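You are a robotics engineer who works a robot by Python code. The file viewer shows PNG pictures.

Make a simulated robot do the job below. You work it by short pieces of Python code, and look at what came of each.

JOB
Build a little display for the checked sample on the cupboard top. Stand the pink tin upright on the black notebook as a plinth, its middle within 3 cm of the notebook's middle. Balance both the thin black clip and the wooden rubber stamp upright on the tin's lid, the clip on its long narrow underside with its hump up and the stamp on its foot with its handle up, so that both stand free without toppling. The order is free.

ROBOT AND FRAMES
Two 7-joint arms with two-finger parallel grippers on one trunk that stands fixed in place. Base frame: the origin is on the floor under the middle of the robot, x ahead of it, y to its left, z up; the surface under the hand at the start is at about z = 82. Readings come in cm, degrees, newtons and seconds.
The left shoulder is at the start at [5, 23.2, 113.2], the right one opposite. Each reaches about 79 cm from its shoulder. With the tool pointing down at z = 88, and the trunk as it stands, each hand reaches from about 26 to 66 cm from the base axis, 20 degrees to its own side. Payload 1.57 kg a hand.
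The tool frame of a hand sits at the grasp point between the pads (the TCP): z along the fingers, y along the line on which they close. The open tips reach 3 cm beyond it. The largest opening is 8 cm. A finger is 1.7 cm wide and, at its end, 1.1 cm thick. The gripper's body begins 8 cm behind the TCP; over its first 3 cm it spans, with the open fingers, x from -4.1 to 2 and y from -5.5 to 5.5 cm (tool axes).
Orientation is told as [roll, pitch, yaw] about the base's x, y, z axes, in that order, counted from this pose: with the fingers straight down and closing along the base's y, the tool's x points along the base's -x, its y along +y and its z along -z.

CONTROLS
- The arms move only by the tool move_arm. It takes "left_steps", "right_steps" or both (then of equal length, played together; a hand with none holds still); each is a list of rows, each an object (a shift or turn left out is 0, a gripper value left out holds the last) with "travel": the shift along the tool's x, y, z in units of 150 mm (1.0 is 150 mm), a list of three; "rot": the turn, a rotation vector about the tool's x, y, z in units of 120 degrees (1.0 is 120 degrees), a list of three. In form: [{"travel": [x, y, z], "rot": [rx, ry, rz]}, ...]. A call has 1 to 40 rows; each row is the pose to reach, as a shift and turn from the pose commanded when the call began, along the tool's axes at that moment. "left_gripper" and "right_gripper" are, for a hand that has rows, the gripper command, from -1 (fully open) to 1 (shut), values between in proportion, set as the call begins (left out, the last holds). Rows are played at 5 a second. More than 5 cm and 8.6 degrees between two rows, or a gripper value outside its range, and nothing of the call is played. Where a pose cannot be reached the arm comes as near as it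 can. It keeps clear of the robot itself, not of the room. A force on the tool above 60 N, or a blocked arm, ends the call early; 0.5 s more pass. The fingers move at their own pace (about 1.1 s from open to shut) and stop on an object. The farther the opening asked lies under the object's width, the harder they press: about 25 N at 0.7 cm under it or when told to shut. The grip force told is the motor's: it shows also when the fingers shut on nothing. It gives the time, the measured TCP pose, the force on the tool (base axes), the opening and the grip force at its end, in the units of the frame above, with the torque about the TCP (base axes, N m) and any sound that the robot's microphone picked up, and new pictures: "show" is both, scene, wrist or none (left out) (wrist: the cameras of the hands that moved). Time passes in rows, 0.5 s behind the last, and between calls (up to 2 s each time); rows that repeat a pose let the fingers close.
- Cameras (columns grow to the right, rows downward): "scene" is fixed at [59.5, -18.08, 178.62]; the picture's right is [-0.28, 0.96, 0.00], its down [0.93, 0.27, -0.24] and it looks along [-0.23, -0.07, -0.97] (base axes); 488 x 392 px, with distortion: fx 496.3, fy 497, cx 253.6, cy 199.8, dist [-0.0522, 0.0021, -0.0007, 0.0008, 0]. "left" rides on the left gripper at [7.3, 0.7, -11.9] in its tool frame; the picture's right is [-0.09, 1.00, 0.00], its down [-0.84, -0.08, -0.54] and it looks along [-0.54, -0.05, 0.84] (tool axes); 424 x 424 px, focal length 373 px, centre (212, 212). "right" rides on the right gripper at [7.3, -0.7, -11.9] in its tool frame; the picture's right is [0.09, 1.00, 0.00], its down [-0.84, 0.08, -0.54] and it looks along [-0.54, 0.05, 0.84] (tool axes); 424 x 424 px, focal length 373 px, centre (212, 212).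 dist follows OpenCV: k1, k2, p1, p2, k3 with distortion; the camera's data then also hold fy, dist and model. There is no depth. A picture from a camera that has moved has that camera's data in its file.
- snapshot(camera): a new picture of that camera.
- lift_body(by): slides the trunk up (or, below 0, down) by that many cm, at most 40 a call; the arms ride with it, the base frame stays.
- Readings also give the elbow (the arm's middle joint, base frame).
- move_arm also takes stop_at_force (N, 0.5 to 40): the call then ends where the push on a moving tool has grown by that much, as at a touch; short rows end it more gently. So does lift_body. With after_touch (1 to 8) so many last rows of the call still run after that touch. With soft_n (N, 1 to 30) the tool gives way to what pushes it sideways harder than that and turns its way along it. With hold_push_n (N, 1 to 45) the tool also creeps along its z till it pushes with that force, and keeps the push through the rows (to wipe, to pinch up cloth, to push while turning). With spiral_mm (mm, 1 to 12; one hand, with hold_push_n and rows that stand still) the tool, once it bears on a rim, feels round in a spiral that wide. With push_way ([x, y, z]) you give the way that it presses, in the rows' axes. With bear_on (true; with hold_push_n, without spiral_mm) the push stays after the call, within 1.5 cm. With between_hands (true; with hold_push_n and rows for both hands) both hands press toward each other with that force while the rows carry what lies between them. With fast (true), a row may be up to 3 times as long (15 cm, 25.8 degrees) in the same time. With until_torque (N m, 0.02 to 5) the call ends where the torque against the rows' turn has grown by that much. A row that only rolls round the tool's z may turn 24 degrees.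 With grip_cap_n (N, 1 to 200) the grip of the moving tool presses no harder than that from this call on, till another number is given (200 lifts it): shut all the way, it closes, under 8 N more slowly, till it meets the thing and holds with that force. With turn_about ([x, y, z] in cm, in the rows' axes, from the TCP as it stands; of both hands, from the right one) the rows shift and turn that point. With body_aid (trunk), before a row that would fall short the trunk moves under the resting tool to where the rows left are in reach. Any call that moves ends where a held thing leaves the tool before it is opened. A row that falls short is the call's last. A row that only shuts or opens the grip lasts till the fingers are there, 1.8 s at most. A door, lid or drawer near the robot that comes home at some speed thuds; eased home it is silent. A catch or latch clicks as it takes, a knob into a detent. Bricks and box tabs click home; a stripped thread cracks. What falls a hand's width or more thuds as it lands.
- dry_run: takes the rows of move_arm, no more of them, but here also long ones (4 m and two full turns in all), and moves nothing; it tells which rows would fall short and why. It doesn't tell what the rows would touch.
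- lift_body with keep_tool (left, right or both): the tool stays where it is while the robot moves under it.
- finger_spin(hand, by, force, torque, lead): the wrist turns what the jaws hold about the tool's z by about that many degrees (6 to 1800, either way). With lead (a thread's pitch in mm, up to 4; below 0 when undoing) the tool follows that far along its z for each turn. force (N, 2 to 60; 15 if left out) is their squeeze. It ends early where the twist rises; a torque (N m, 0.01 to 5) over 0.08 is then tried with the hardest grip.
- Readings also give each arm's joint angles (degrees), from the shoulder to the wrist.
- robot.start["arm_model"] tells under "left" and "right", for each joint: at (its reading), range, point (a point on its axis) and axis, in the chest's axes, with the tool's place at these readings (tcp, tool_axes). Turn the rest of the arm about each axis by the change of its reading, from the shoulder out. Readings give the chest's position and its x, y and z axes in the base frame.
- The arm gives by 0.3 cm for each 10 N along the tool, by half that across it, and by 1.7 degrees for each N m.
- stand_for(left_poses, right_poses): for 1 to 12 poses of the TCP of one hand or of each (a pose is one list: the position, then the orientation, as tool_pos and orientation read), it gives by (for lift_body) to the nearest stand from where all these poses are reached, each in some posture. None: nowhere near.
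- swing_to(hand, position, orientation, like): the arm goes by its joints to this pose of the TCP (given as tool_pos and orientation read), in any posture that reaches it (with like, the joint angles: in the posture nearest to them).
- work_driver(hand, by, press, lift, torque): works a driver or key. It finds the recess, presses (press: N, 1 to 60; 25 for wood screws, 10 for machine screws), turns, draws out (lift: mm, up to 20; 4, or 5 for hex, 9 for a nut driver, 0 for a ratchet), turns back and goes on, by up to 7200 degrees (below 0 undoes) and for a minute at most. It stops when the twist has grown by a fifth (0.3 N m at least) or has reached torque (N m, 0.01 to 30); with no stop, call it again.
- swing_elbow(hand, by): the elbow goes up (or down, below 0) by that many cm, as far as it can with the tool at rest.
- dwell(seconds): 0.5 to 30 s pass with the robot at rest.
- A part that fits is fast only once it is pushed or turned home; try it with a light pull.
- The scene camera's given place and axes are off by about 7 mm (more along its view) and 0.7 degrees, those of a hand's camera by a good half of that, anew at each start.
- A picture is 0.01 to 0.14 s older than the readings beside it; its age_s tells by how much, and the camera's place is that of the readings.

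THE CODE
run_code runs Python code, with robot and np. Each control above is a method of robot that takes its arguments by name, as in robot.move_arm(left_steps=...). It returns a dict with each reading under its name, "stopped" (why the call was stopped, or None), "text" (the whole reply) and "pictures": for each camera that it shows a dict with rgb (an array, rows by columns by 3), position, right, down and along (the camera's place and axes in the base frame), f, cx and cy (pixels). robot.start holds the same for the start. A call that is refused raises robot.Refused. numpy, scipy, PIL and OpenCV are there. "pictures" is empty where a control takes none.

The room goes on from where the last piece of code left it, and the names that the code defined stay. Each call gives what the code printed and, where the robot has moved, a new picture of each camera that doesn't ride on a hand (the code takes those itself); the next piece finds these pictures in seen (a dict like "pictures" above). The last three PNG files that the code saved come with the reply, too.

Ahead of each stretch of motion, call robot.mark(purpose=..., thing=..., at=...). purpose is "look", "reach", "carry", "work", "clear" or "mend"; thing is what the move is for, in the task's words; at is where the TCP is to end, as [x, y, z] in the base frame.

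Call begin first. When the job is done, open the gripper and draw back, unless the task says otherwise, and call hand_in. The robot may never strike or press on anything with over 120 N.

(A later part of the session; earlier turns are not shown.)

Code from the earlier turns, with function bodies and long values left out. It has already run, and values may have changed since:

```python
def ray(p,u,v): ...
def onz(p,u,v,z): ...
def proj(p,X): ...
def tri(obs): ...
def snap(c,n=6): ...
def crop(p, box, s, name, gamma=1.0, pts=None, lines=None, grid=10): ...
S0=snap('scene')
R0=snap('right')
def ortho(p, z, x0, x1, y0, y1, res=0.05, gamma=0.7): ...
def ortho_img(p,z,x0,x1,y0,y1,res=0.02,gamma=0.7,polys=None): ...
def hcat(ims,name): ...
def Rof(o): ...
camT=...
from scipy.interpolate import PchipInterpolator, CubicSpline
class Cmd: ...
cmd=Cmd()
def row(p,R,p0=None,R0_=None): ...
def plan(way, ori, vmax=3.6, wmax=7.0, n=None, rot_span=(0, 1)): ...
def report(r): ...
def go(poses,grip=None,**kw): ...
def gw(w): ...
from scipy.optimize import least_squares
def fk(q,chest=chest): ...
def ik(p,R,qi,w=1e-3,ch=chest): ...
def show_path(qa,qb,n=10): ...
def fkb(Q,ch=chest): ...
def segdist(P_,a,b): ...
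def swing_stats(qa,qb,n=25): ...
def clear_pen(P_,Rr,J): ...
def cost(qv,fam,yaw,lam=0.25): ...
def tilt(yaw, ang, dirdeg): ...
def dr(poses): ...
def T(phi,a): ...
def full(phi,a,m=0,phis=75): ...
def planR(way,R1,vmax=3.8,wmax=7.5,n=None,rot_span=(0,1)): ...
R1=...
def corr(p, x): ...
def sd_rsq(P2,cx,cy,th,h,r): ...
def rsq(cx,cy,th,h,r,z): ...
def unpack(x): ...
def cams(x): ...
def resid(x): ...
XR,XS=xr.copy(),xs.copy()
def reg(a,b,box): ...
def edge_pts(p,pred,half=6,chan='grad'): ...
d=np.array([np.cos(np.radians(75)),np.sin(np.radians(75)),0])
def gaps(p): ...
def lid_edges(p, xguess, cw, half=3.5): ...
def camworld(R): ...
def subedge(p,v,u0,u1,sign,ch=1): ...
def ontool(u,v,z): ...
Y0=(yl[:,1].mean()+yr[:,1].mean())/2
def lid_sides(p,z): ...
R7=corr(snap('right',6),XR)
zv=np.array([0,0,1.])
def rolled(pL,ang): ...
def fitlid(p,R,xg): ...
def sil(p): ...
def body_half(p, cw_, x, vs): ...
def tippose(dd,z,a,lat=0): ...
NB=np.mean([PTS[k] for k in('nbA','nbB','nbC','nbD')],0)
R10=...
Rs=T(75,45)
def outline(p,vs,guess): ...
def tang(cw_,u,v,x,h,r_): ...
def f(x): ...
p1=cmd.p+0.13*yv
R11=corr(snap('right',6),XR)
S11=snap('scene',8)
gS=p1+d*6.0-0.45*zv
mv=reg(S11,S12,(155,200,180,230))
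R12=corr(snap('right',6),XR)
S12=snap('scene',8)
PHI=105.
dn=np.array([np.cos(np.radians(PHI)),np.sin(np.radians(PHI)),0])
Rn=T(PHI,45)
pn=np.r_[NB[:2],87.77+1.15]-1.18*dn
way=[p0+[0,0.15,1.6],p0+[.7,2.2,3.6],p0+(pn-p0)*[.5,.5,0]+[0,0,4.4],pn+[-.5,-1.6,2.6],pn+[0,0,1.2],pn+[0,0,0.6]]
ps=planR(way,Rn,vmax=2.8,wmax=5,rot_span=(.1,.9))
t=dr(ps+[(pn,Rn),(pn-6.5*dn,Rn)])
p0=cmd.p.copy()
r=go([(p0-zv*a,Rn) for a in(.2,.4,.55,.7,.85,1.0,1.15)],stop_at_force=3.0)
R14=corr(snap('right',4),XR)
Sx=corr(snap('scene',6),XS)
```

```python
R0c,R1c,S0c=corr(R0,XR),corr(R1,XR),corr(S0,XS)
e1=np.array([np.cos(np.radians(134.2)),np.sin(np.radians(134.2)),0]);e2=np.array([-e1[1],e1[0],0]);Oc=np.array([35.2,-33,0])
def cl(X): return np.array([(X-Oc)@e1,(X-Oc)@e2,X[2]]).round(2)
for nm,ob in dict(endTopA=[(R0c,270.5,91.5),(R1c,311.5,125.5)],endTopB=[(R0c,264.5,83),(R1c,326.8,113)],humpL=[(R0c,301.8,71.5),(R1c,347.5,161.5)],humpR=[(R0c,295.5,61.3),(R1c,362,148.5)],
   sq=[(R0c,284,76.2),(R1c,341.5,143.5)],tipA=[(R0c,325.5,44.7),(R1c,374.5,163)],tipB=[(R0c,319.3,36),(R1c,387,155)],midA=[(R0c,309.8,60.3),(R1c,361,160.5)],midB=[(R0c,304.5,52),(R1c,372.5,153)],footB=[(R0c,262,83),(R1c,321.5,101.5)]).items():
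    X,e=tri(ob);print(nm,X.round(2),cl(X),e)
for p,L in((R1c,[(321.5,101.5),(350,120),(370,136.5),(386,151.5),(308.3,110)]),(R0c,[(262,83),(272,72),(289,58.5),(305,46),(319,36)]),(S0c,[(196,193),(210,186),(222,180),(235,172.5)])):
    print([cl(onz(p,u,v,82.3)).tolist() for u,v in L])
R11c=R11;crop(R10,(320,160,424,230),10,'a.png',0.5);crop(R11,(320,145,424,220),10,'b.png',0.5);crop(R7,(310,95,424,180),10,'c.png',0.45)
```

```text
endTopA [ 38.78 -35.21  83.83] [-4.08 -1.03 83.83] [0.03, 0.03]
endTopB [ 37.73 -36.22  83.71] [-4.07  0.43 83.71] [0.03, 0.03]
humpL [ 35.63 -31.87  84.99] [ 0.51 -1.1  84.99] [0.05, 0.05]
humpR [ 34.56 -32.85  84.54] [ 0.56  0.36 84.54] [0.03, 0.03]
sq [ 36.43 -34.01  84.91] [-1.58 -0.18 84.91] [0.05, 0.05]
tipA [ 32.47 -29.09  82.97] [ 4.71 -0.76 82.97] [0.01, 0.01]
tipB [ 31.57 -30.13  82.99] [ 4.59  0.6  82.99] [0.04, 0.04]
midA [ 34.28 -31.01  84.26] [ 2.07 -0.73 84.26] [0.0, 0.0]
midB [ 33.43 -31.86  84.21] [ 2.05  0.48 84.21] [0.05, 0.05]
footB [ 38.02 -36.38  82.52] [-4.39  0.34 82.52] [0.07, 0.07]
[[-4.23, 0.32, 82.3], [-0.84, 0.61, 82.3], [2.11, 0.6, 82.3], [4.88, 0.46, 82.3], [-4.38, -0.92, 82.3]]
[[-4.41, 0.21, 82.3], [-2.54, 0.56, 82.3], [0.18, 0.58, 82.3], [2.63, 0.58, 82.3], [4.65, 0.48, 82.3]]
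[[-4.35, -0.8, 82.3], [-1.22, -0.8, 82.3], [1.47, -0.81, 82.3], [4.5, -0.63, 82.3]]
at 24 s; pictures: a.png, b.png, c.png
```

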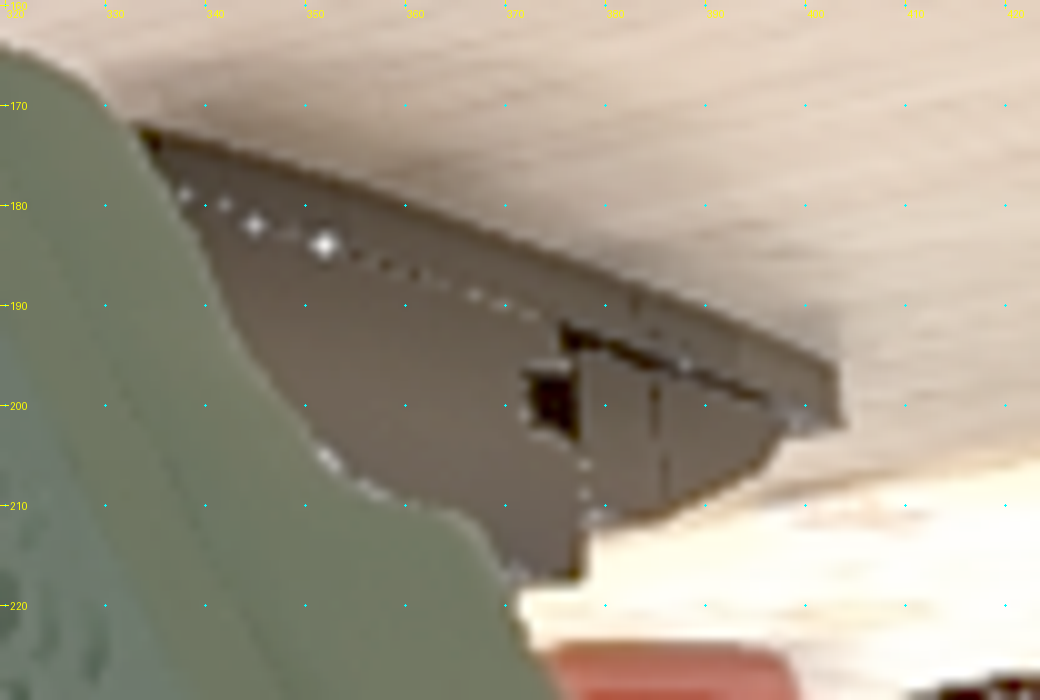

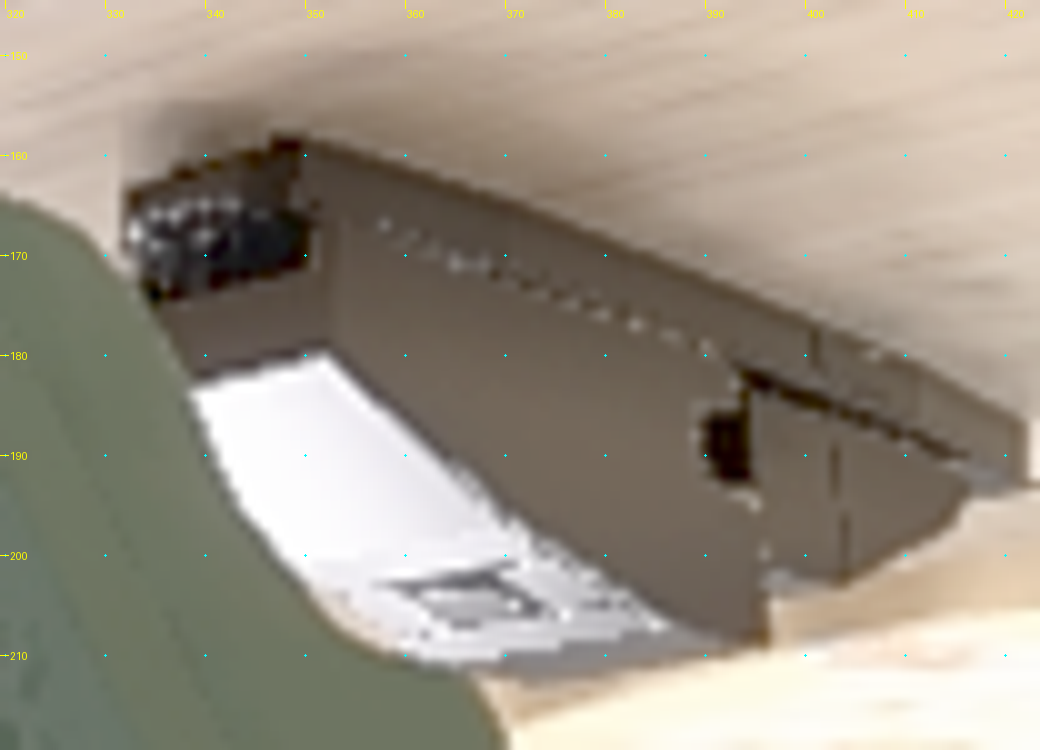

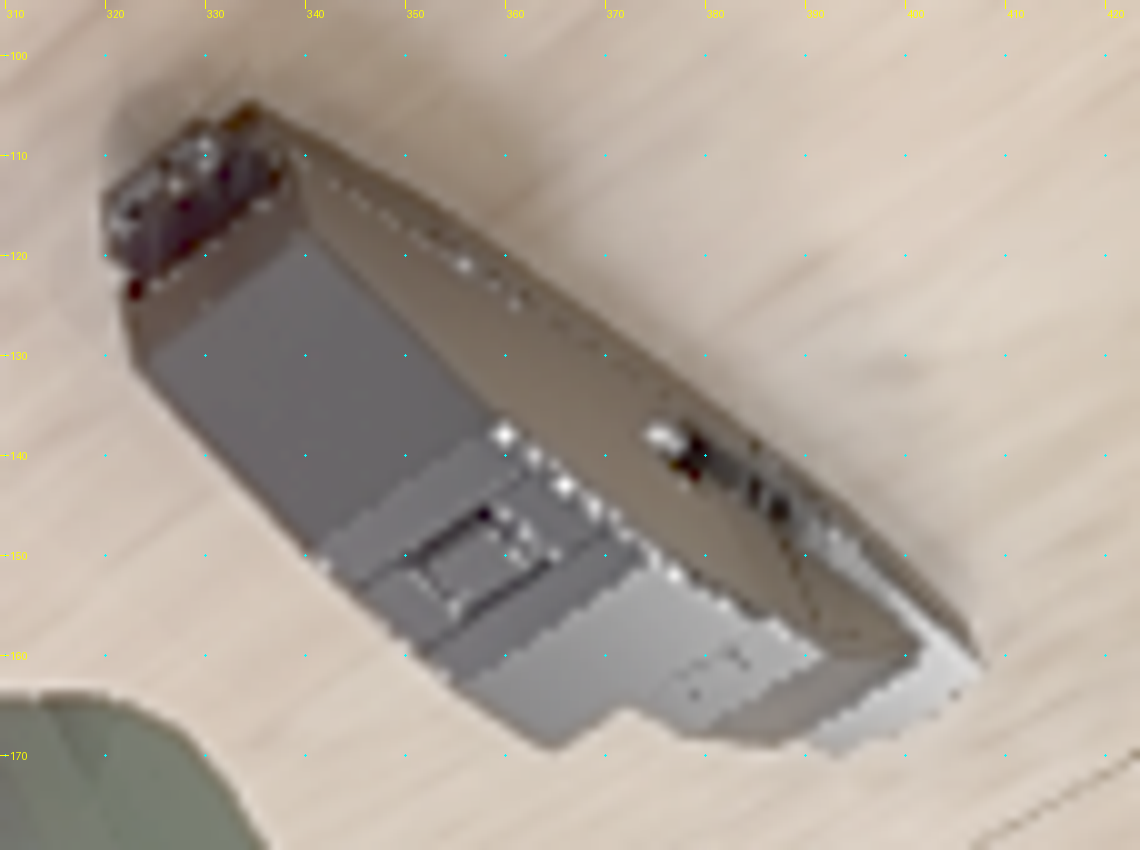

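```python
print('jug spout',tri([(S0c,104.5,289.5),(R0c,195,254)]),'rim',tri([(S0c,95,270),(R0c,175.5,239)]))
TIN=cmd.p[:2]+1.18*dn[:2];ZL=94.75;print('tin',TIN)
def hand_pts(w):
    P_=[]
    for z in np.linspace(-8,3,12):
        th=1.1+(3-z)*.09
        for sx in(-.85,.85):
            for sy in(-1,1): P_+=[[sx,sy*w/2,z],[sx,sy*(w/2+th),z]]
    body=[[x,y,z] for x in(-4.1,-1,2) for y in(-6.5,-3,0,3,6.5) for z in(-8,-11,-14)]
    cam=[camT['position']+a*camT['right']+b*camT['down']+c*camT['along'] for a in(-2.5,0,2.5) for b in(-2.5,2.5) for c in(0.3,-3)]
    wr=[[5*np.cos(t),5*np.sin(t),z] for t in np.arange(0,6.28,.8) for z in(-15,-21,-25)]
    return np.array(P_),np.vstack([body,cam,wr])
def d_cyl(X,c,r_,top): 
    a=np.hypot(X[:,0]-c[0],X[:,1]-c[1])-r_;b=X[:,2]-top;return np.where((a>0)|(b>0),np.hypot(a.clip(0),b.clip(0)),np.maximum(a,b)).min()
def d_tin(X):
    a=sd_rsq(X[:,:2],*TIN,PHI,3.75,1.4);b=X[:,2]-ZL;return np.where((a>0)|(b>0),np.hypot(a.clip(0),b.clip(0)),np.maximum(a,b)).min()
def check(ps,w,extra=None):
    f,b=hand_pts(w)
    for p,R in ps:
        Ff,Bb=f@R.T+p,b@R.T+p;Al=np.vstack([Ff,Bb])
        print(p.round(1),'tin f/b %.1f %.1f jug %.1f kettle %.1f stamp %.1f lowest %.1f'%(d_tin(Ff),d_tin(Bb),d_cyl(Al,(58.5,-47),5,93),d_cyl(Al,(22.3,-74.5),9.5,107),d_cyl(Al,(27,-44.4),3.3,90),Al[:,2].min()),extra(p,R) if extra else '')
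PC=135.6;ec=np.array([np.cos(np.radians(PC)),np.sin(np.radians(PC)),0]);Rc=T(PC,22)
Cc=Oc-0.5*e1-0.24*e2
gC=Cc-0.78*ec+85.85*zv;hC=gC-4.8*Rc[:,2]
def path(keys,vmax=3.6,wmax=6.5,ease=(.6,.6)):
    # keys: list of (pos, phi, lean); smooth curve through them from the commanded pose
    Kp=np.array([np.r_[p,ph,a] for p,ph,a in keys]);ds=np.maximum(np.linalg.norm(np.diff(Kp[:,:3],axis=0),axis=1),np.linalg.norm(np.diff(Kp[:,3:],axis=0),axis=1)*vmax/wmax)
    s=np.r_[0,np.cumsum(ds)];cur=PchipInterpolator(s,Kp)
    for N in range(2,41):
        t=np.arange(N+1)/N;e=CubicSpline([0,1],[0,1],bc_type=((1,1-ease[0]),(1,1-ease[1])))(t);Q=cur(e*s[-1])
        if np.linalg.norm(np.diff(Q[:,:3],axis=0),axis=1).max()<=vmax and np.linalg.norm(np.diff(Q[:,3:],axis=0),axis=1).max()<=wmax:break
    return [(q[:3],T(q[3],q[4])) for q in Q[1:]]
p0=cmd.p.copy();zt=Rn[:,2]
psA=path([(p0,PHI,45),(p0-4*zt,PHI,45),(p0-8.3*zt,PHI,45),(p0-8.3*zt+[-1.2,-2.6,1.7],PHI+2,42),(np.array([45,-33.2,95.5]),PHI+15,33),(hC+[1.5,-.6,1.8],PC-2,23.5),(hC,PC,22)])
check(psA,8);print(dr(psA+[(gC,Rc)]))
```

```text
jug spout (array([ 61.64788385, -43.67665069,  91.46228244]), [0.13, 0.13]) rim (array([ 59.01566324, -46.58089041,  91.45969441]), [0.0, 0.0])
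tin [ 52.03459353 -20.23020752]
[ 52.6 -22.3  89.9] tin f/b 0.2 3.6 jug 3.3 kettle 35.7 stamp 22.2 lowest 87.2 
[ 52.9 -23.6  91.2] tin f/b 0.2 5.4 jug 1.9 kettle 35.0 stamp 22.1 lowest 88.5 
[ 53.4 -25.1  92.9] tin f/b 0.2 7.8 jug 1.2 kettle 34.3 stamp 22.3 lowest 90.2 
[ 53.9 -27.   94.8] tin f/b 1.2 10.4 jug 2.8 kettle 33.6 stamp 22.7 lowest 92.1 
[ 52.8 -29.4  96.5] tin f/b 2.6 12.9 jug 4.7 kettle 32.4 stamp 22.0 lowest 93.7 
[ 50.7 -31.   96.4] tin f/b 3.3 12.9 jug 5.3 kettle 31.2 stamp 19.4 lowest 93.5 
[ 47.5 -32.3  96. ] tin f/b 3.4 12.2 jug 5.9 kettle 29.1 stamp 15.9 lowest 93.0 
[ 44.7 -33.3  95.4] tin f/b 4.7 11.5 jug 6.3 kettle 27.4 stamp 12.8 lowest 92.5 
[ 42.7 -34.3  94.7] tin f/b 6.7 11.1 jug 6.5 kettle 26.1 stamp 10.3 lowest 91.6 
[ 41.  -35.2  93.6] tin f/b 8.5 10.9 jug 6.6 kettle 25.1 stamp 8.3 lowest 90.5 
[ 39.5 -35.6  92.5] tin f/b 9.6 10.8 jug 6.7 kettle 24.4 stamp 6.8 lowest 89.4 
[ 38.4 -35.4  91.4] tin f/b 10.1 10.5 jug 6.9 kettle 24.2 stamp 5.9 lowest 88.3 
[ 37.6 -35.   90.3] tin f/b 10.3 10.2 jug 6.6 kettle 24.3 stamp 5.5 lowest 87.2 
every row is in reach
at 24 s; pictures: scene
```

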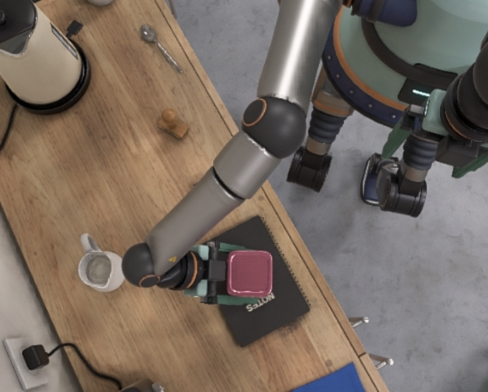

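```python
piv=p0-2.57*zt-0.1*zv
def wd(s,a): return (piv+s*T(PHI,a)[:,2],PHI,a)
k3=wd(-4.2,38)
psA=path([(p0,PHI,45),wd(0.3,42),wd(-2,39.5),k3,(k3[0]+[.2,-2.6,1.2],PHI+1,37),(np.array([50.5,-30.8,96.3]),PHI+7,34),(np.array([45,-33.4,95.3]),PHI+17,29),(hC+[1.5,-.6,1.8],PC-2,23),(hC,PC,22)],vmax=3.2)
def skirt(p,R):
    f,_=hand_pts(8);f=np.array([[x,y,z] for x in(-.85,.85) for y in(-4,4) for z in np.linspace(-8,3,60)]);X=f@R.T+p;m=sd_rsq(X[:,:2],*TIN,PHI,4.12,1.75)<0
    return 'top of pad beside tin %.1f'%X[m,2].max() if m.any() else ''
check(psA,8,skirt);t=dr(psA+[(gC,Rc)]);print(t)
```

```text
[ 52.6 -22.3  89.7] tin f/b 0.2 3.4 jug 3.3 kettle 35.9 stamp 22.3 lowest 87.0 top of pad beside tin 91.9
[ 52.9 -23.4  91. ] tin f/b 0.2 5.0 jug 2.2 kettle 35.6 stamp 22.3 lowest 88.2 top of pad beside tin 92.0
[ 53.2 -24.7  92.7] tin f/b 0.2 7.0 jug 2.9 kettle 35.4 stamp 22.6 lowest 89.9 top of pad beside tin 92.1
[ 53.6 -26.4  94.4] tin f/b 0.7 9.4 jug 4.5 kettle 34.9 stamp 23.0 lowest 91.5 
[ 53.5 -28.8  95.5] tin f/b 2.4 11.5 jug 5.1 kettle 34.1 stamp 22.6 lowest 92.5 
[ 51.  -30.5  96.3] tin f/b 3.0 12.2 jug 6.4 kettle 32.3 stamp 19.8 lowest 93.3 
[ 48.4 -31.9  96.1] tin f/b 3.4 12.0 jug 6.9 kettle 30.3 stamp 16.8 lowest 93.1 
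[ 45.8 -33.1  95.5] tin f/b 4.2 11.3 jug 6.9 kettle 28.4 stamp 13.8 lowest 92.5 
[ 43.3 -34.1  94.7] tin f/b 6.2 10.8 jug 6.9 kettle 26.7 stamp 11.0 lowest 91.7 
[ 41.2 -35.1  93.6] tin f/b 8.3 10.8 jug 6.8 kettle 25.3 stamp 8.5 lowest 90.5 
[ 39.4 -35.6  92.4] tin f/b 9.7 10.8 jug 6.9 kettle 24.4 stamp 6.7 lowest 89.3 
[ 38.3 -35.4  91.3] tin f/b 10.2 10.5 jug 6.9 kettle 24.2 stamp 5.8 lowest 88.2 
[ 37.6 -35.   90.3] tin f/b 10.3 10.2 jug 6.6 kettle 24.3 stamp 5.5 lowest 87.2 
every row is in reach
at 24 s; pictures: scene
```

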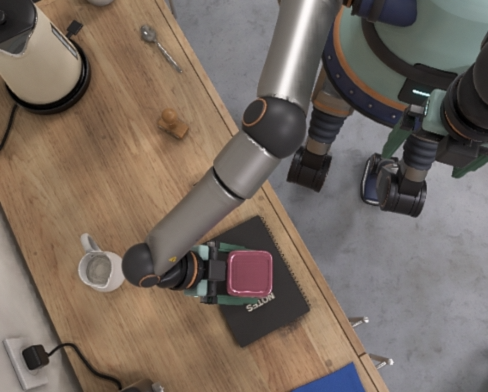

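```python
k4=(k3[0]+[.3,-1.6,0.9],PHI,37)
ps1=path([(p0,PHI,45),wd(0.3,42),wd(-2,39.5),k3,k4],vmax=2.0)
robot.mark(purpose='clear',thing='pink tin',at=k4[0].tolist())
r=go([(cmd.p,cmd.R)],grip=-1.0)
assert r['right_width']>7.9
r=go(ps1)
assert not r['stopped']
ps2=path([k4,(np.array([50.5,-30.6,96.2]),PHI+7,34),(np.array([45,-33.4,95.3]),PHI+17,29),(hC+[1.5,-.6,1.8],PC-2,23),(hC,PC,22)],vmax=3.4)
t=dr(ps2+[(gC,Rc)]);print(t);assert t.startswith('every')
robot.mark(purpose='reach',thing='thin black clip',at=gC.tolist())
r=go(ps2,grip=gw(4.4))
R15=corr(snap('right',6),XR);S15=corr(snap('scene',8),XS)
crop(R15,(0,0,424,424),3,'a.png',0.6,grid=20)
```

```text
t 24.1 stopped None | pos [52.36, -21.36, 88.98] ori [-0.1, -44.7, 105.1] F [-0.3, 0.0, -0.7] T [0.04, -0.02, 0.02] w 7.96 g 0.0
   joints [99.2, -4.8, 135.7, 53.8, 79.3, 98.3, 34.6] elbow [34.26, -21.89, 116.27] chest [-0.0, -0.01, 112.98] cmd [ 52.34 -21.37  88.95]
    ["right joints allow a turn about the tool's z of: [130.0, -200.0]"]
t 25.7 stopped None | pos [53.96, -27.42, 95.01] ori [0.0, -36.9, 105.3] F [-0.7, 0.1, 1.4] T [0.01, -0.01, 0.0] w 7.96 g 0.2
   joints [103.3, -1.1, 126.4, 47.0, 77.0, 104.2, 37.9] elbow [34.2, -24.47, 118.26] chest [0.05, -0.01, 112.59] cmd [ 53.78 -27.22  94.88]
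    ["right joints allow a turn about the tool's z of: [130.0, -210.0]"]
every row is in reach
t 27.8 stopped None | pos [37.73, -35.17, 90.36] ori [0.2, -21.5, 135.8] F [0.2, 0.0, -1.2] T [0.03, 0.0, -0.01] w 4.42 g 0.0
   joints [109.2, -16.6, 119.4, 95.3, 62.8, 85.5, -23.5] elbow [32.52, -16.18, 120.97] chest [-0.04, 0.0, 112.38] cmd [ 37.56 -34.99  90.3 ]
    ["right joints allow a turn about the tool's z of: [200.0, -160.0]"]
at 28 s; pictures: scene, a.png
```

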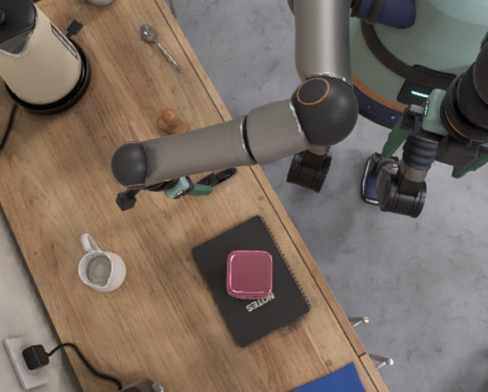

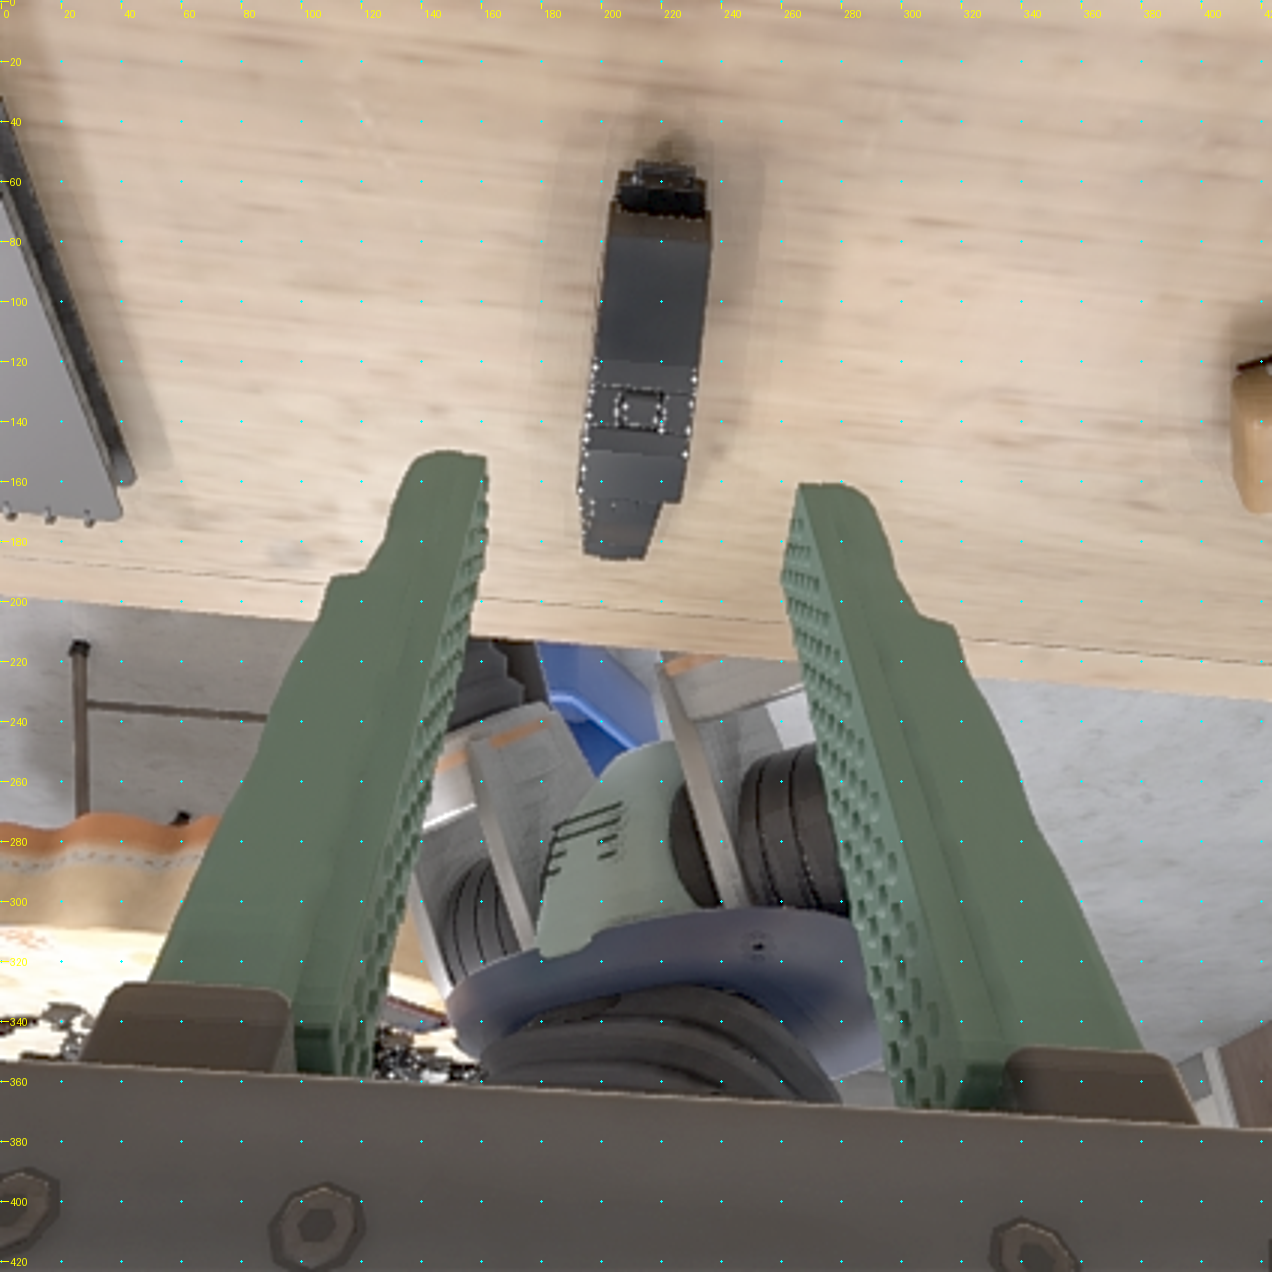

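```python
print('jug',reg(S0,S15,(74,228,130,296)),'notebook',reg(S0,S15,(225,315,315,352)))
sn=robot.snapshot(camera='right')['pictures']['right']
ptrue=np.array(sn['position'])-Rc@np.array([7.34,-.66,-11.95]);print('TCP from camera pose',ptrue.round(2),'read',r['right_tool_pos'],'cmd',cmd.p.round(2))
cwc=camworld(Rc);cwc['position']=cwc['position']+np.array(r['right_tool_pos']);tp=np.array(r['right_tool_pos'])
crop(R15,(175,40,255,195),8,'a.png',0.5)
for nm,u,v,z in [('footL',206,56.5,82.3),('footR',235,60,82.3),('endTopL',202.3,77,83.77),('endTopR',236.8,80,83.77),('sqL',194.5,135,84.9),('sq',213,136,84.9),('sqR',230.6,138,84.9),('humpL',192,164,85.0),('humpR',226.7,167,85.0),('midL',194,184,84.25),('midR',214,186,84.25),('tipL',194,184,83.0),('tipR',214,186,83.0)]:
    X=onz(cwc,u,v,z)-tp;print(nm,'along %.2f lat %.2f'%(X@ec,X@Rc[:,1]-Y0),cl(X+tp))
```

```text
jug (0.942, array([ 0.02, -0.03], dtype=float32)) notebook (0.996, array([-0.14, -0.13], dtype=float32))
TCP from camera pose [ 37.48 -35.09  90.42] read [37.73, -35.17, 90.36] cmd [ 37.56 -34.99  90.3 ]
footL along -1.05 lat -0.66 [-4.36 -0.97 82.3 ]
footR along -1.02 lat 0.73 [-4.36  0.42 82.3 ]
endTopL along -0.96 lat -0.77 [-4.26 -1.08 83.77]
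endTopR along -0.98 lat 0.80 [-4.32  0.5  83.77]
sqL along 1.54 lat -0.93 [-1.75 -1.18 84.9 ]
sq along 1.50 lat -0.02 [-1.82 -0.27 84.9 ]
sqR along 1.54 lat 0.85 [-1.81  0.6  84.9 ]
humpL along 3.55 lat -0.96 [ 0.25 -1.16 85.  ]
humpR along 3.56 lat 0.90 [ 0.22  0.71 85.  ]
midL along 6.15 lat -0.77 [ 2.85 -0.9  84.25]
midR along 6.19 lat 0.45 [ 2.86  0.31 84.25]
tipL along 7.70 lat -0.76 [ 4.39 -0.86 83.  ]
tipR along 7.74 lat 0.56 [ 4.4   0.46 83.  ]
at 28 s; pictures: a.png
```

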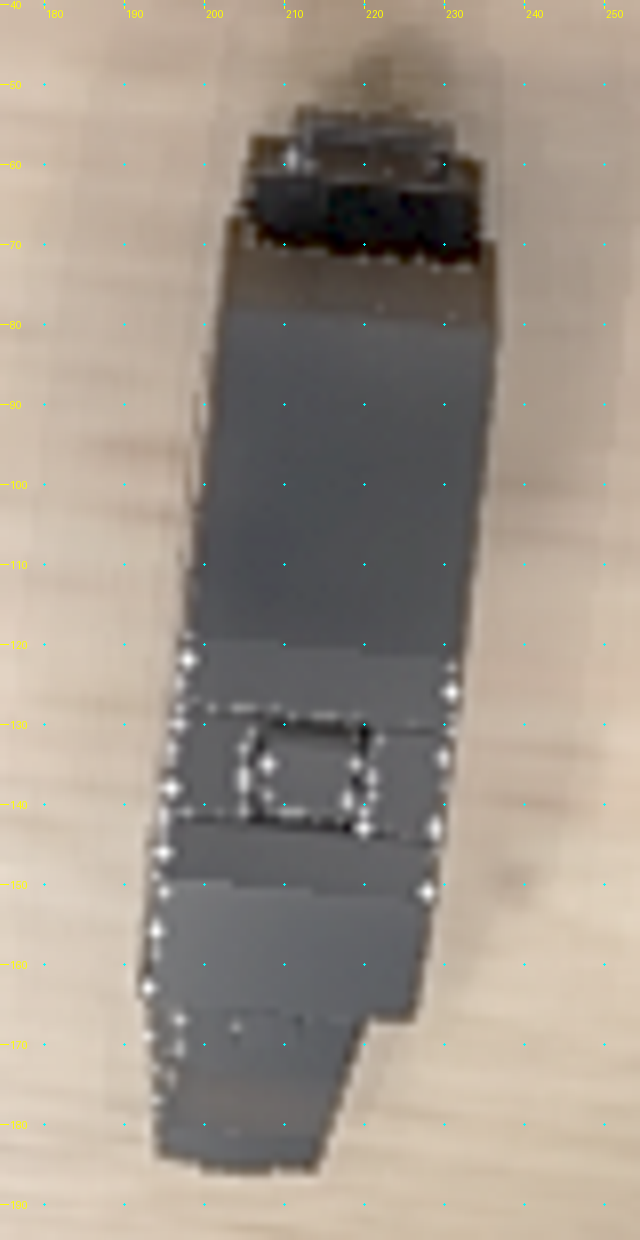

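```python
PC=135.0;ec=np.array([np.cos(np.radians(PC)),np.sin(np.radians(PC)),0]);Rc=T(PC,22)
gC=gC+0.2*ec-0.03*Rc[:,1]
robot.mark(purpose='reach',thing='thin black clip',at=gC.tolist())
r=go(planR([gC],Rc,vmax=1.7),grip=gw(3.6))
r=go([(cmd.p,cmd.R)],grip=1.0,grip_cap_n=12)
R16=corr(snap('right',6),XR)
crop(R16,(100,40,330,270),5,'a.png',0.5,grid=20)
```

```text
t 29.0 stopped None | pos [36.37, -33.76, 85.96] ori [0.1, -21.6, 135.5] F [-0.5, 0.5, 0.4] T [0.0, 0.01, -0.02] w 3.6 g 0.0
   joints [105.2, -18.1, 122.7, 98.8, 67.8, 80.3, -25.3] elbow [33.12, -15.8, 118.64] chest [-0.04, 0.01, 112.38] cmd [ 36.16 -33.57  85.85]
    ["right joints allow a turn about the tool's z of: [200.0, -160.0]"]
t 30.4 stopped None | pos [36.35, -33.76, 85.96] ori [0.0, -21.6, 135.4] F [-0.2, 0.2, 0.2] T [-0.01, 0.03, -0.03] w 1.86 g 11.8
   joints [105.2, -18.1, 122.7, 98.8, 67.8, 80.2, -25.3] elbow [32.77, -15.62, 118.66] chest [-0.04, 0.01, 112.38] cmd [ 36.16 -33.57  85.85]
    ["right joints allow a turn about the tool's z of: [200.0, -160.0]"]
at 30 s; pictures: scene, a.png
```

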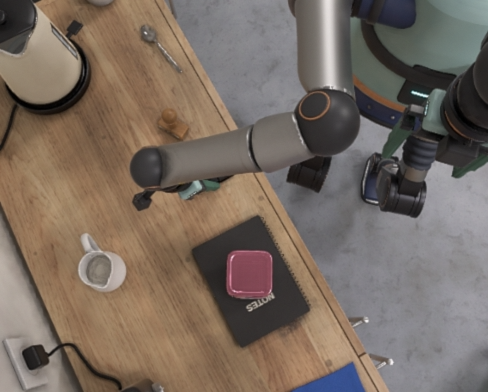

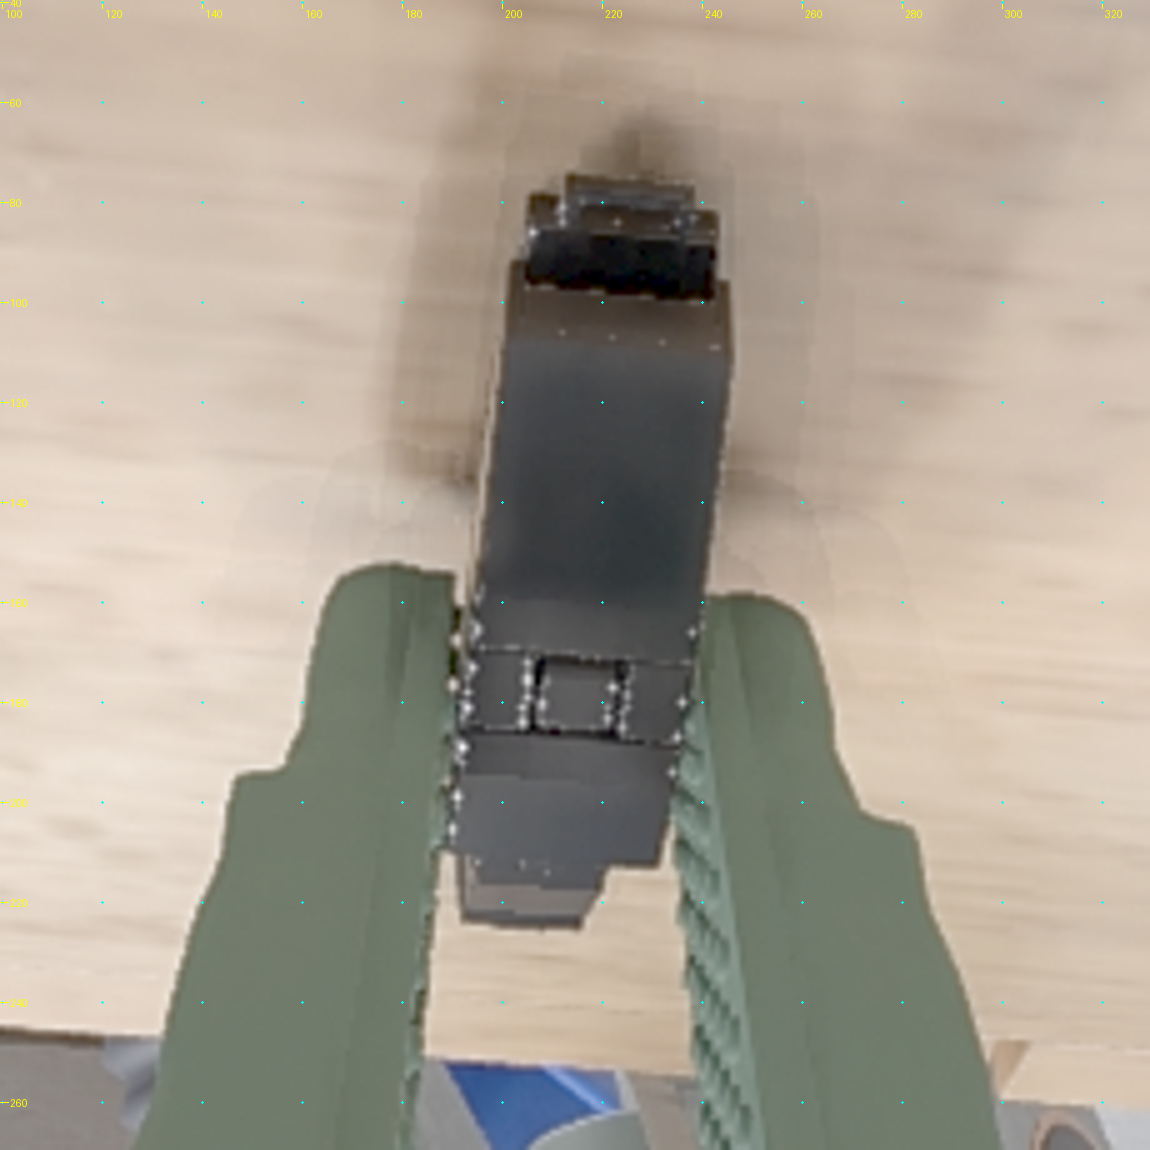

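```python
S16=corr(snap('scene',10),XS)
crop(S16,(215,238,287,310),14,'a.png',0.7,lines=[proj(S16,rsq(*TIN,PHI,3.73,1.41,94.7))])
off=np.array(r['right_tool_pos'])-cmd.p;print('measured minus commanded',off.round(2))
Rp=T(PHI,22);yp=Rp[:,1].copy()
clipT=np.array([(a+1.28)*ec+b*Rc[:,1]+(z-85.96)*zv for a in np.linspace(-4.5,4.8,8) for b in(-.9,.9) for z in(82.27,85)])@Rc
pC=np.r_[TIN,98.5]-1.85*yp-1.13*dn-off*[1,1,0]*.5
hP=pC+1.1*zv;p0=cmd.p.copy()
psB=path([(p0,PC,22),(p0+[0,0,3],PC,22),(p0+[1.2,.6,9.5],PC-4,22),(np.array([42,-30.2,100.2]),PC-13,22),(np.array([48.5,-25.3,101.6]),PHI+7,22),(hP+[-.8,-.6,1.2],PHI,22),(hP,PHI,22)],vmax=3.4)
check(psB,1.9,lambda p,R:'clip-tin %.1f'%d_tin(clipT@R.T+p));print(dr(psB+[(pC-.5*zv,Rp),(pC+6*zv,Rp)]))
```

```text
measured minus commanded [ 0.19 -0.19  0.11]
[ 36.2 -33.6  87.1] tin f/b 13.0 9.6 jug 6.1 kettle 24.9 stamp 6.4 lowest 84.0 clip-tin 15.2
[ 36.2 -33.6  88.8] tin f/b 13.1 9.7 jug 6.9 kettle 24.9 stamp 7.5 lowest 85.7 clip-tin 15.2
[ 36.3 -33.5  91.1] tin f/b 13.2 10.1 jug 8.3 kettle 25.0 stamp 8.7 lowest 88.0 clip-tin 15.0
[ 36.8 -33.2  93.6] tin f/b 12.9 10.9 jug 10.2 kettle 25.3 stamp 9.6 lowest 90.5 clip-tin 14.5
[ 37.6 -32.8  96. ] tin f/b 12.3 11.9 jug 11.9 kettle 25.9 stamp 10.9 lowest 92.9 clip-tin 13.7
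[ 39.4 -31.8  98.4] tin f/b 10.6 12.9 jug 13.3 kettle 27.6 stamp 13.5 lowest 95.3 clip-tin 11.7
[ 41.7 -30.4 100.1] tin f/b 8.2 13.6 jug 14.5 kettle 29.9 stamp 16.6 lowest 97.0 clip-tin 9.1
[ 44.  -28.8 100.9] tin f/b 5.9 14.0 jug 15.1 kettle 32.3 stamp 19.4 lowest 97.8 clip-tin 6.5
[ 46.3 -27.  101.4] tin f/b 4.2 14.2 jug 15.7 kettle 34.6 stamp 22.5 lowest 98.3 clip-tin 4.2
[ 48.6 -25.2 101.6] tin f/b 3.7 14.2 jug 16.0 kettle 36.6 stamp 25.2 lowest 98.5 clip-tin 3.2
[ 50.6 -23.5 101.5] tin f/b 3.6 13.9 jug 16.1 kettle 38.5 stamp 27.3 lowest 98.4 clip-tin 3.0
[ 52.3 -22.1 101.1] tin f/b 3.3 13.4 jug 16.2 kettle 40.1 stamp 28.7 lowest 98.0 clip-tin 2.7
[ 53.4 -21.2 100.7] tin f/b 2.8 12.8 jug 16.1 kettle 41.3 stamp 29.5 lowest 97.6 clip-tin 2.2
[ 54.  -20.8  99.6] tin f/b 1.8 11.7 jug 15.4 kettle 42.0 stamp 29.6 lowest 96.5 clip-tin 1.2
every row is in reach
at 30 s; pictures: scene, a.png
```

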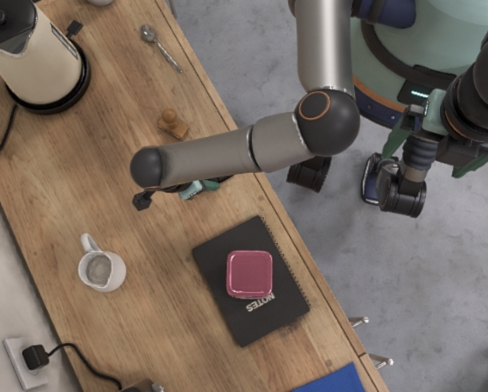

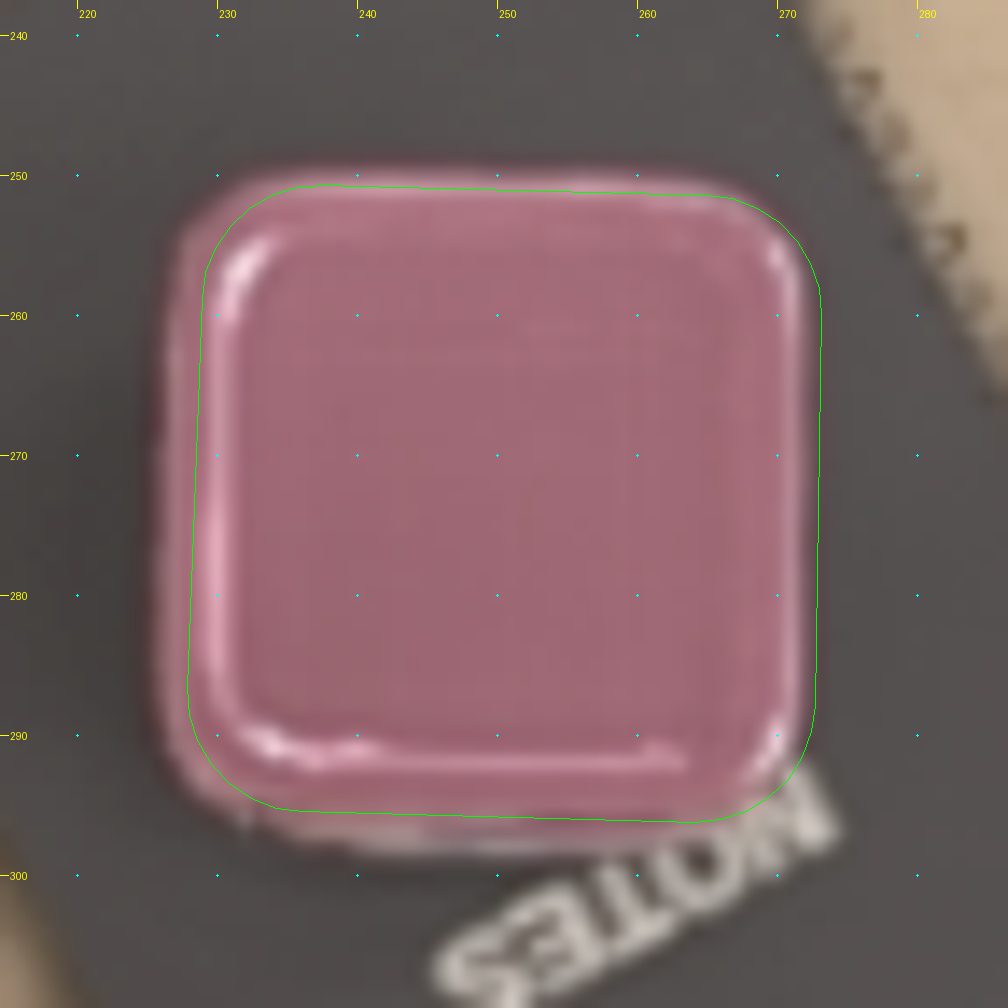

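```python
TIN=TIN+np.array([-0.02,-0.25])
pC=np.r_[TIN,98.5]-1.85*yp-1.13*dn-off*[1,1,0]*.5
hP=pC+1.0*zv;p0=cmd.p.copy()
psB=path([(p0,PC,22),(p0+[0,0,3],PC,22),(p0+[1.2,.6,9.5],PC-4,22),(np.array([42,-30.2,100.2]),PC-13,22),(np.array([48.5,-25.3,101.6]),PHI+7,22),(hP+[-.8,-.6,1.2],PHI,22),(hP,PHI,22)],vmax=3.2)
robot.mark(purpose='carry',thing='thin black clip',at=pC.tolist())
r=go(psB)
R17=corr(snap('right',6),XR);S17=corr(snap('scene',8),XS)
print('clip in hand',reg(R16,R17,(198,100,238,210)))
crop(R17,(0,0,424,424),3,'a.png',0.7,grid=20);crop(S17,(190,225,300,325),10,'b.png',0.7)
```

```text
t 33.7 stopped None | pos [54.19, -21.04, 99.59] ori [0.1, -21.9, 105.3] F [-0.4, 0.1, 0.7] T [-0.04, 0.0, 0.0] w 1.86 g 11.5
   joints [113.6, -19.5, 124.0, 61.2, 72.5, 96.5, 42.1] elbow [31.48, -15.02, 122.89] chest [0.05, -0.01, 112.61] cmd [ 54.  -21.   99.5]
    ["right joints allow a turn about the tool's z of: [130.0, -220.0]"]
clip in hand (0.714, array([-0.02,  0.47], dtype=float32))
at 34 s; pictures: scene, a.png, b.png
```

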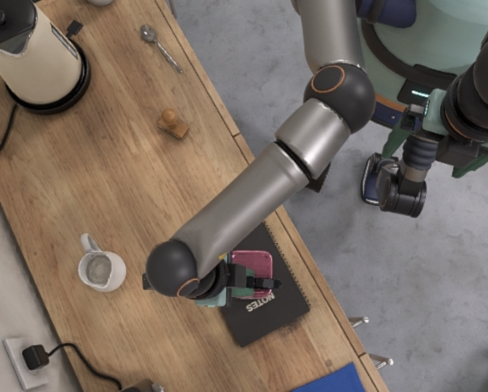

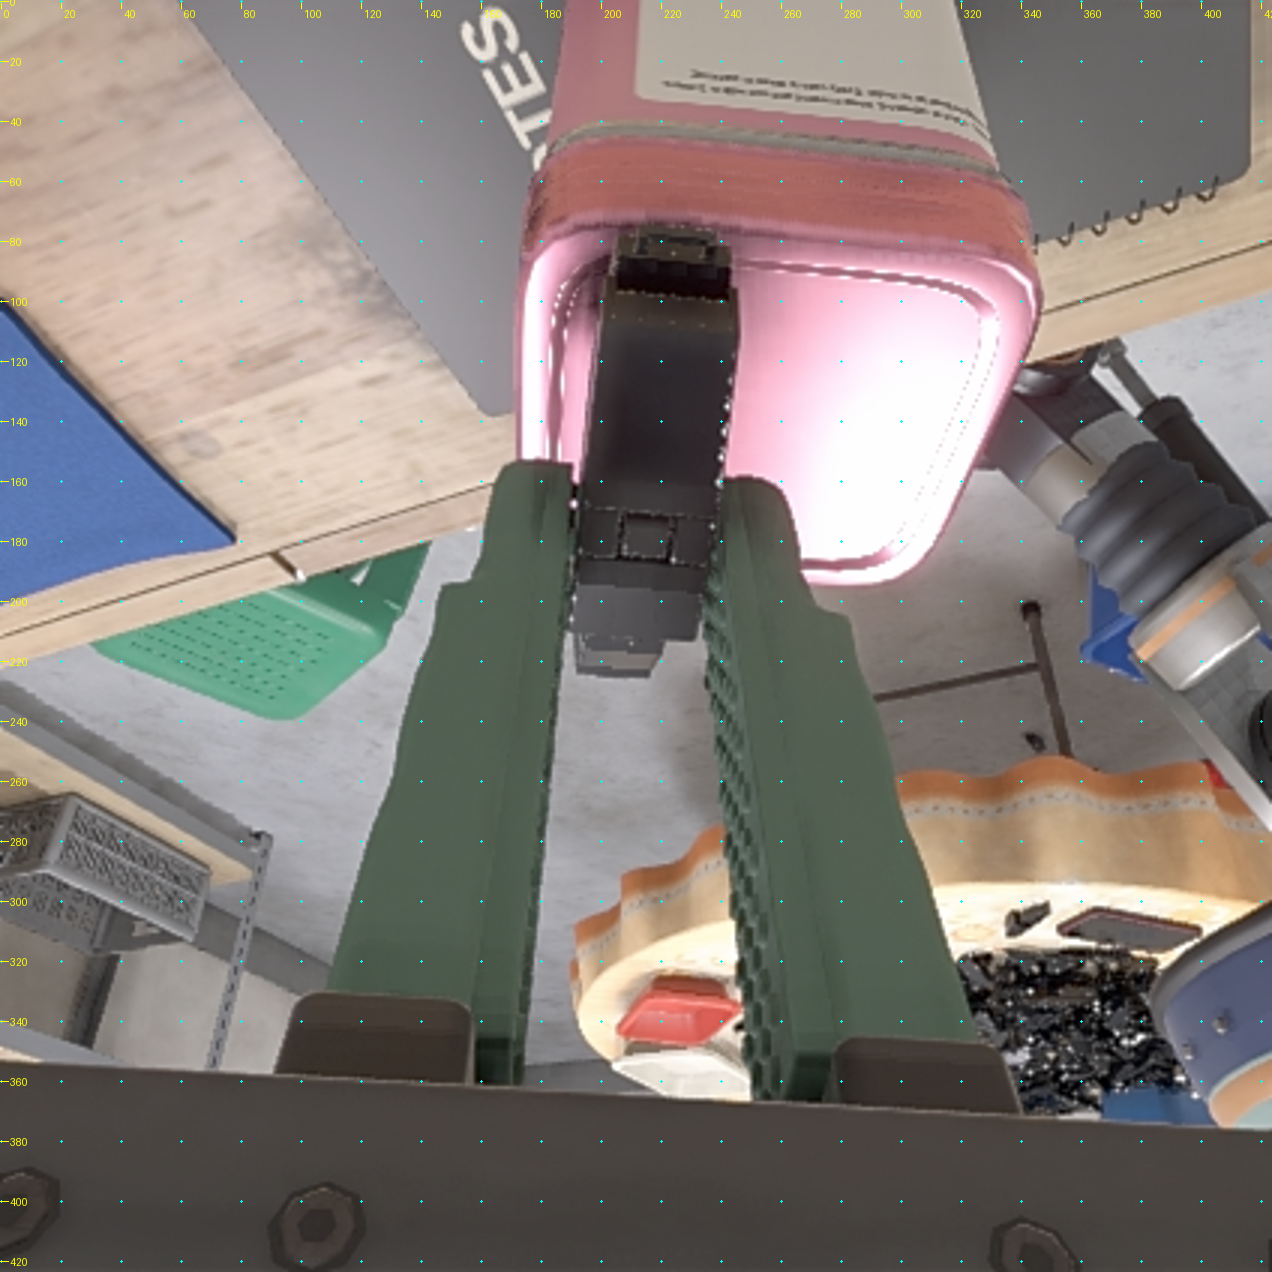

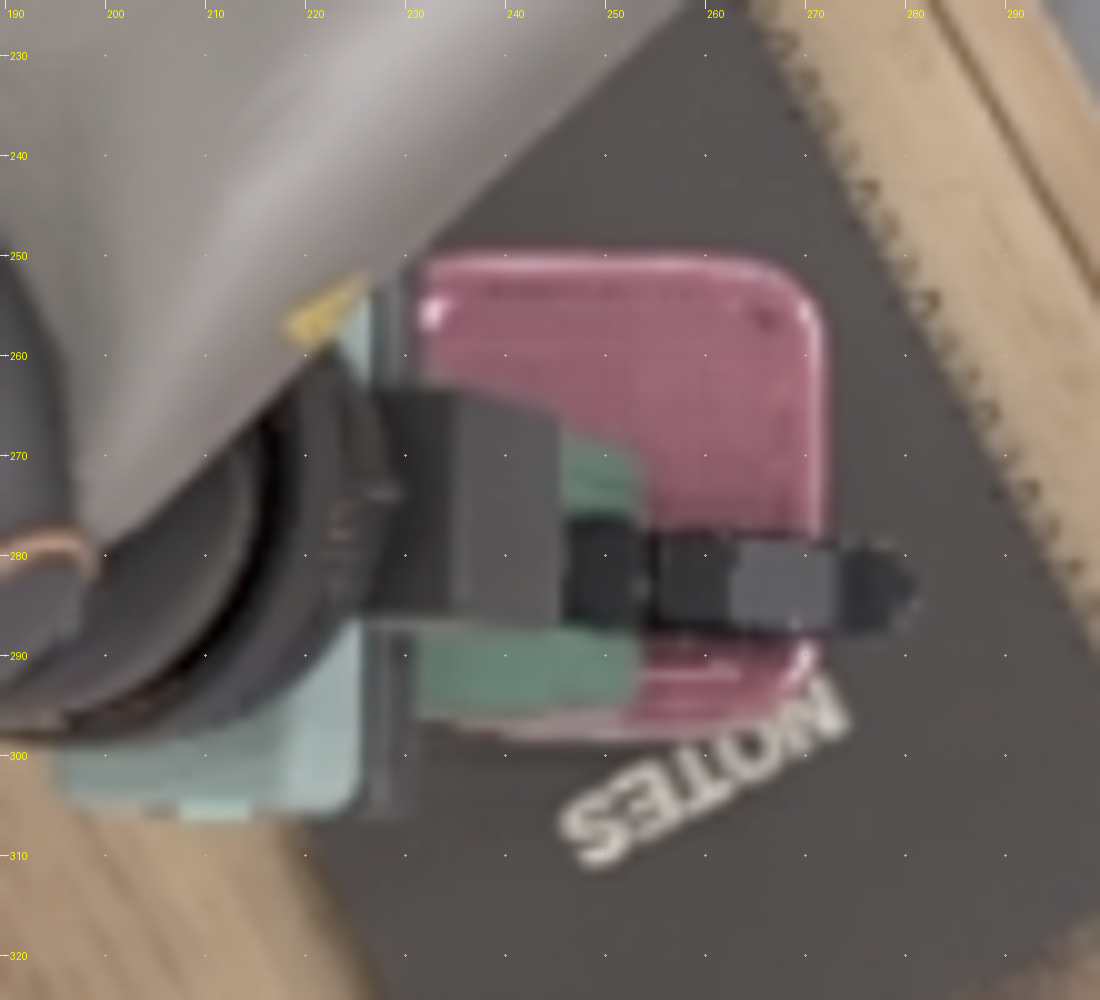

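```python
cwp=camworld(Rp)
silp=[(171.8,110),(171,130),(171.3,150),(346.3,110),(338.5,130),(328,152),(316.5,176),(283,194.7),(303,191)]
grv=[(184.5,135),(185.5,112),(250,88),(280,91),(305,94.3),(328.5,112),(319.5,137),(309.5,162),(300,181),(280,188.5)]
def f(x):
    c=dn*x[0]+yp*x[1]
    return np.r_[sd_rsq(np.array([onz(cwp,u,v,x[3]-.1)[:2] for u,v in silp]),c[0],c[1],x[2],3.75,1.41),sd_rsq(np.array([onz(cwp,u,v,x[3]-.03)[:2] for u,v in grv]),c[0],c[1],x[2],3.14,1.24)]
s4=least_squares(f,[1.1,1.85,PHI,-4.8]);print(s4.x.round(2),s4.fun.round(2));c=dn*s4.x[0]+yp*s4.x[1]
crop(R17,(160,60,360,235),6,'a.png',0.8,lines=[proj(cwp,rsq(c[0],c[1],s4.x[2],3.75,1.41,s4.x[3]-.1)),proj(cwp,rsq(c[0],c[1],s4.x[2],3.14,1.24,s4.x[3]-.03))])
for nm,u,v,z in [('footL',205,78,-3.66),('footR',243.3,81.5,-3.66),('humpL',188,209.5,-.96),('humpR',231.3,213,-.96)]:
    X=onz(cwp,u,v,z);print(nm,round(X@dn,2),round(X@yp,2))
```

```text
[  1.19   1.78 105.83  -4.72] [-0.03  0.02  0.03  0.    0.07  0.06  0.05 -0.03  0.03  0.   -0.02  0.03  0.01 -0.05 -0.07 -0.07 -0.04 -0.02 -0.02]
footL -3.01 -0.66
footR -3.02 0.74
humpL 1.51 -0.94
humpR 1.52 0.9
at 34 s; pictures: a.png
```

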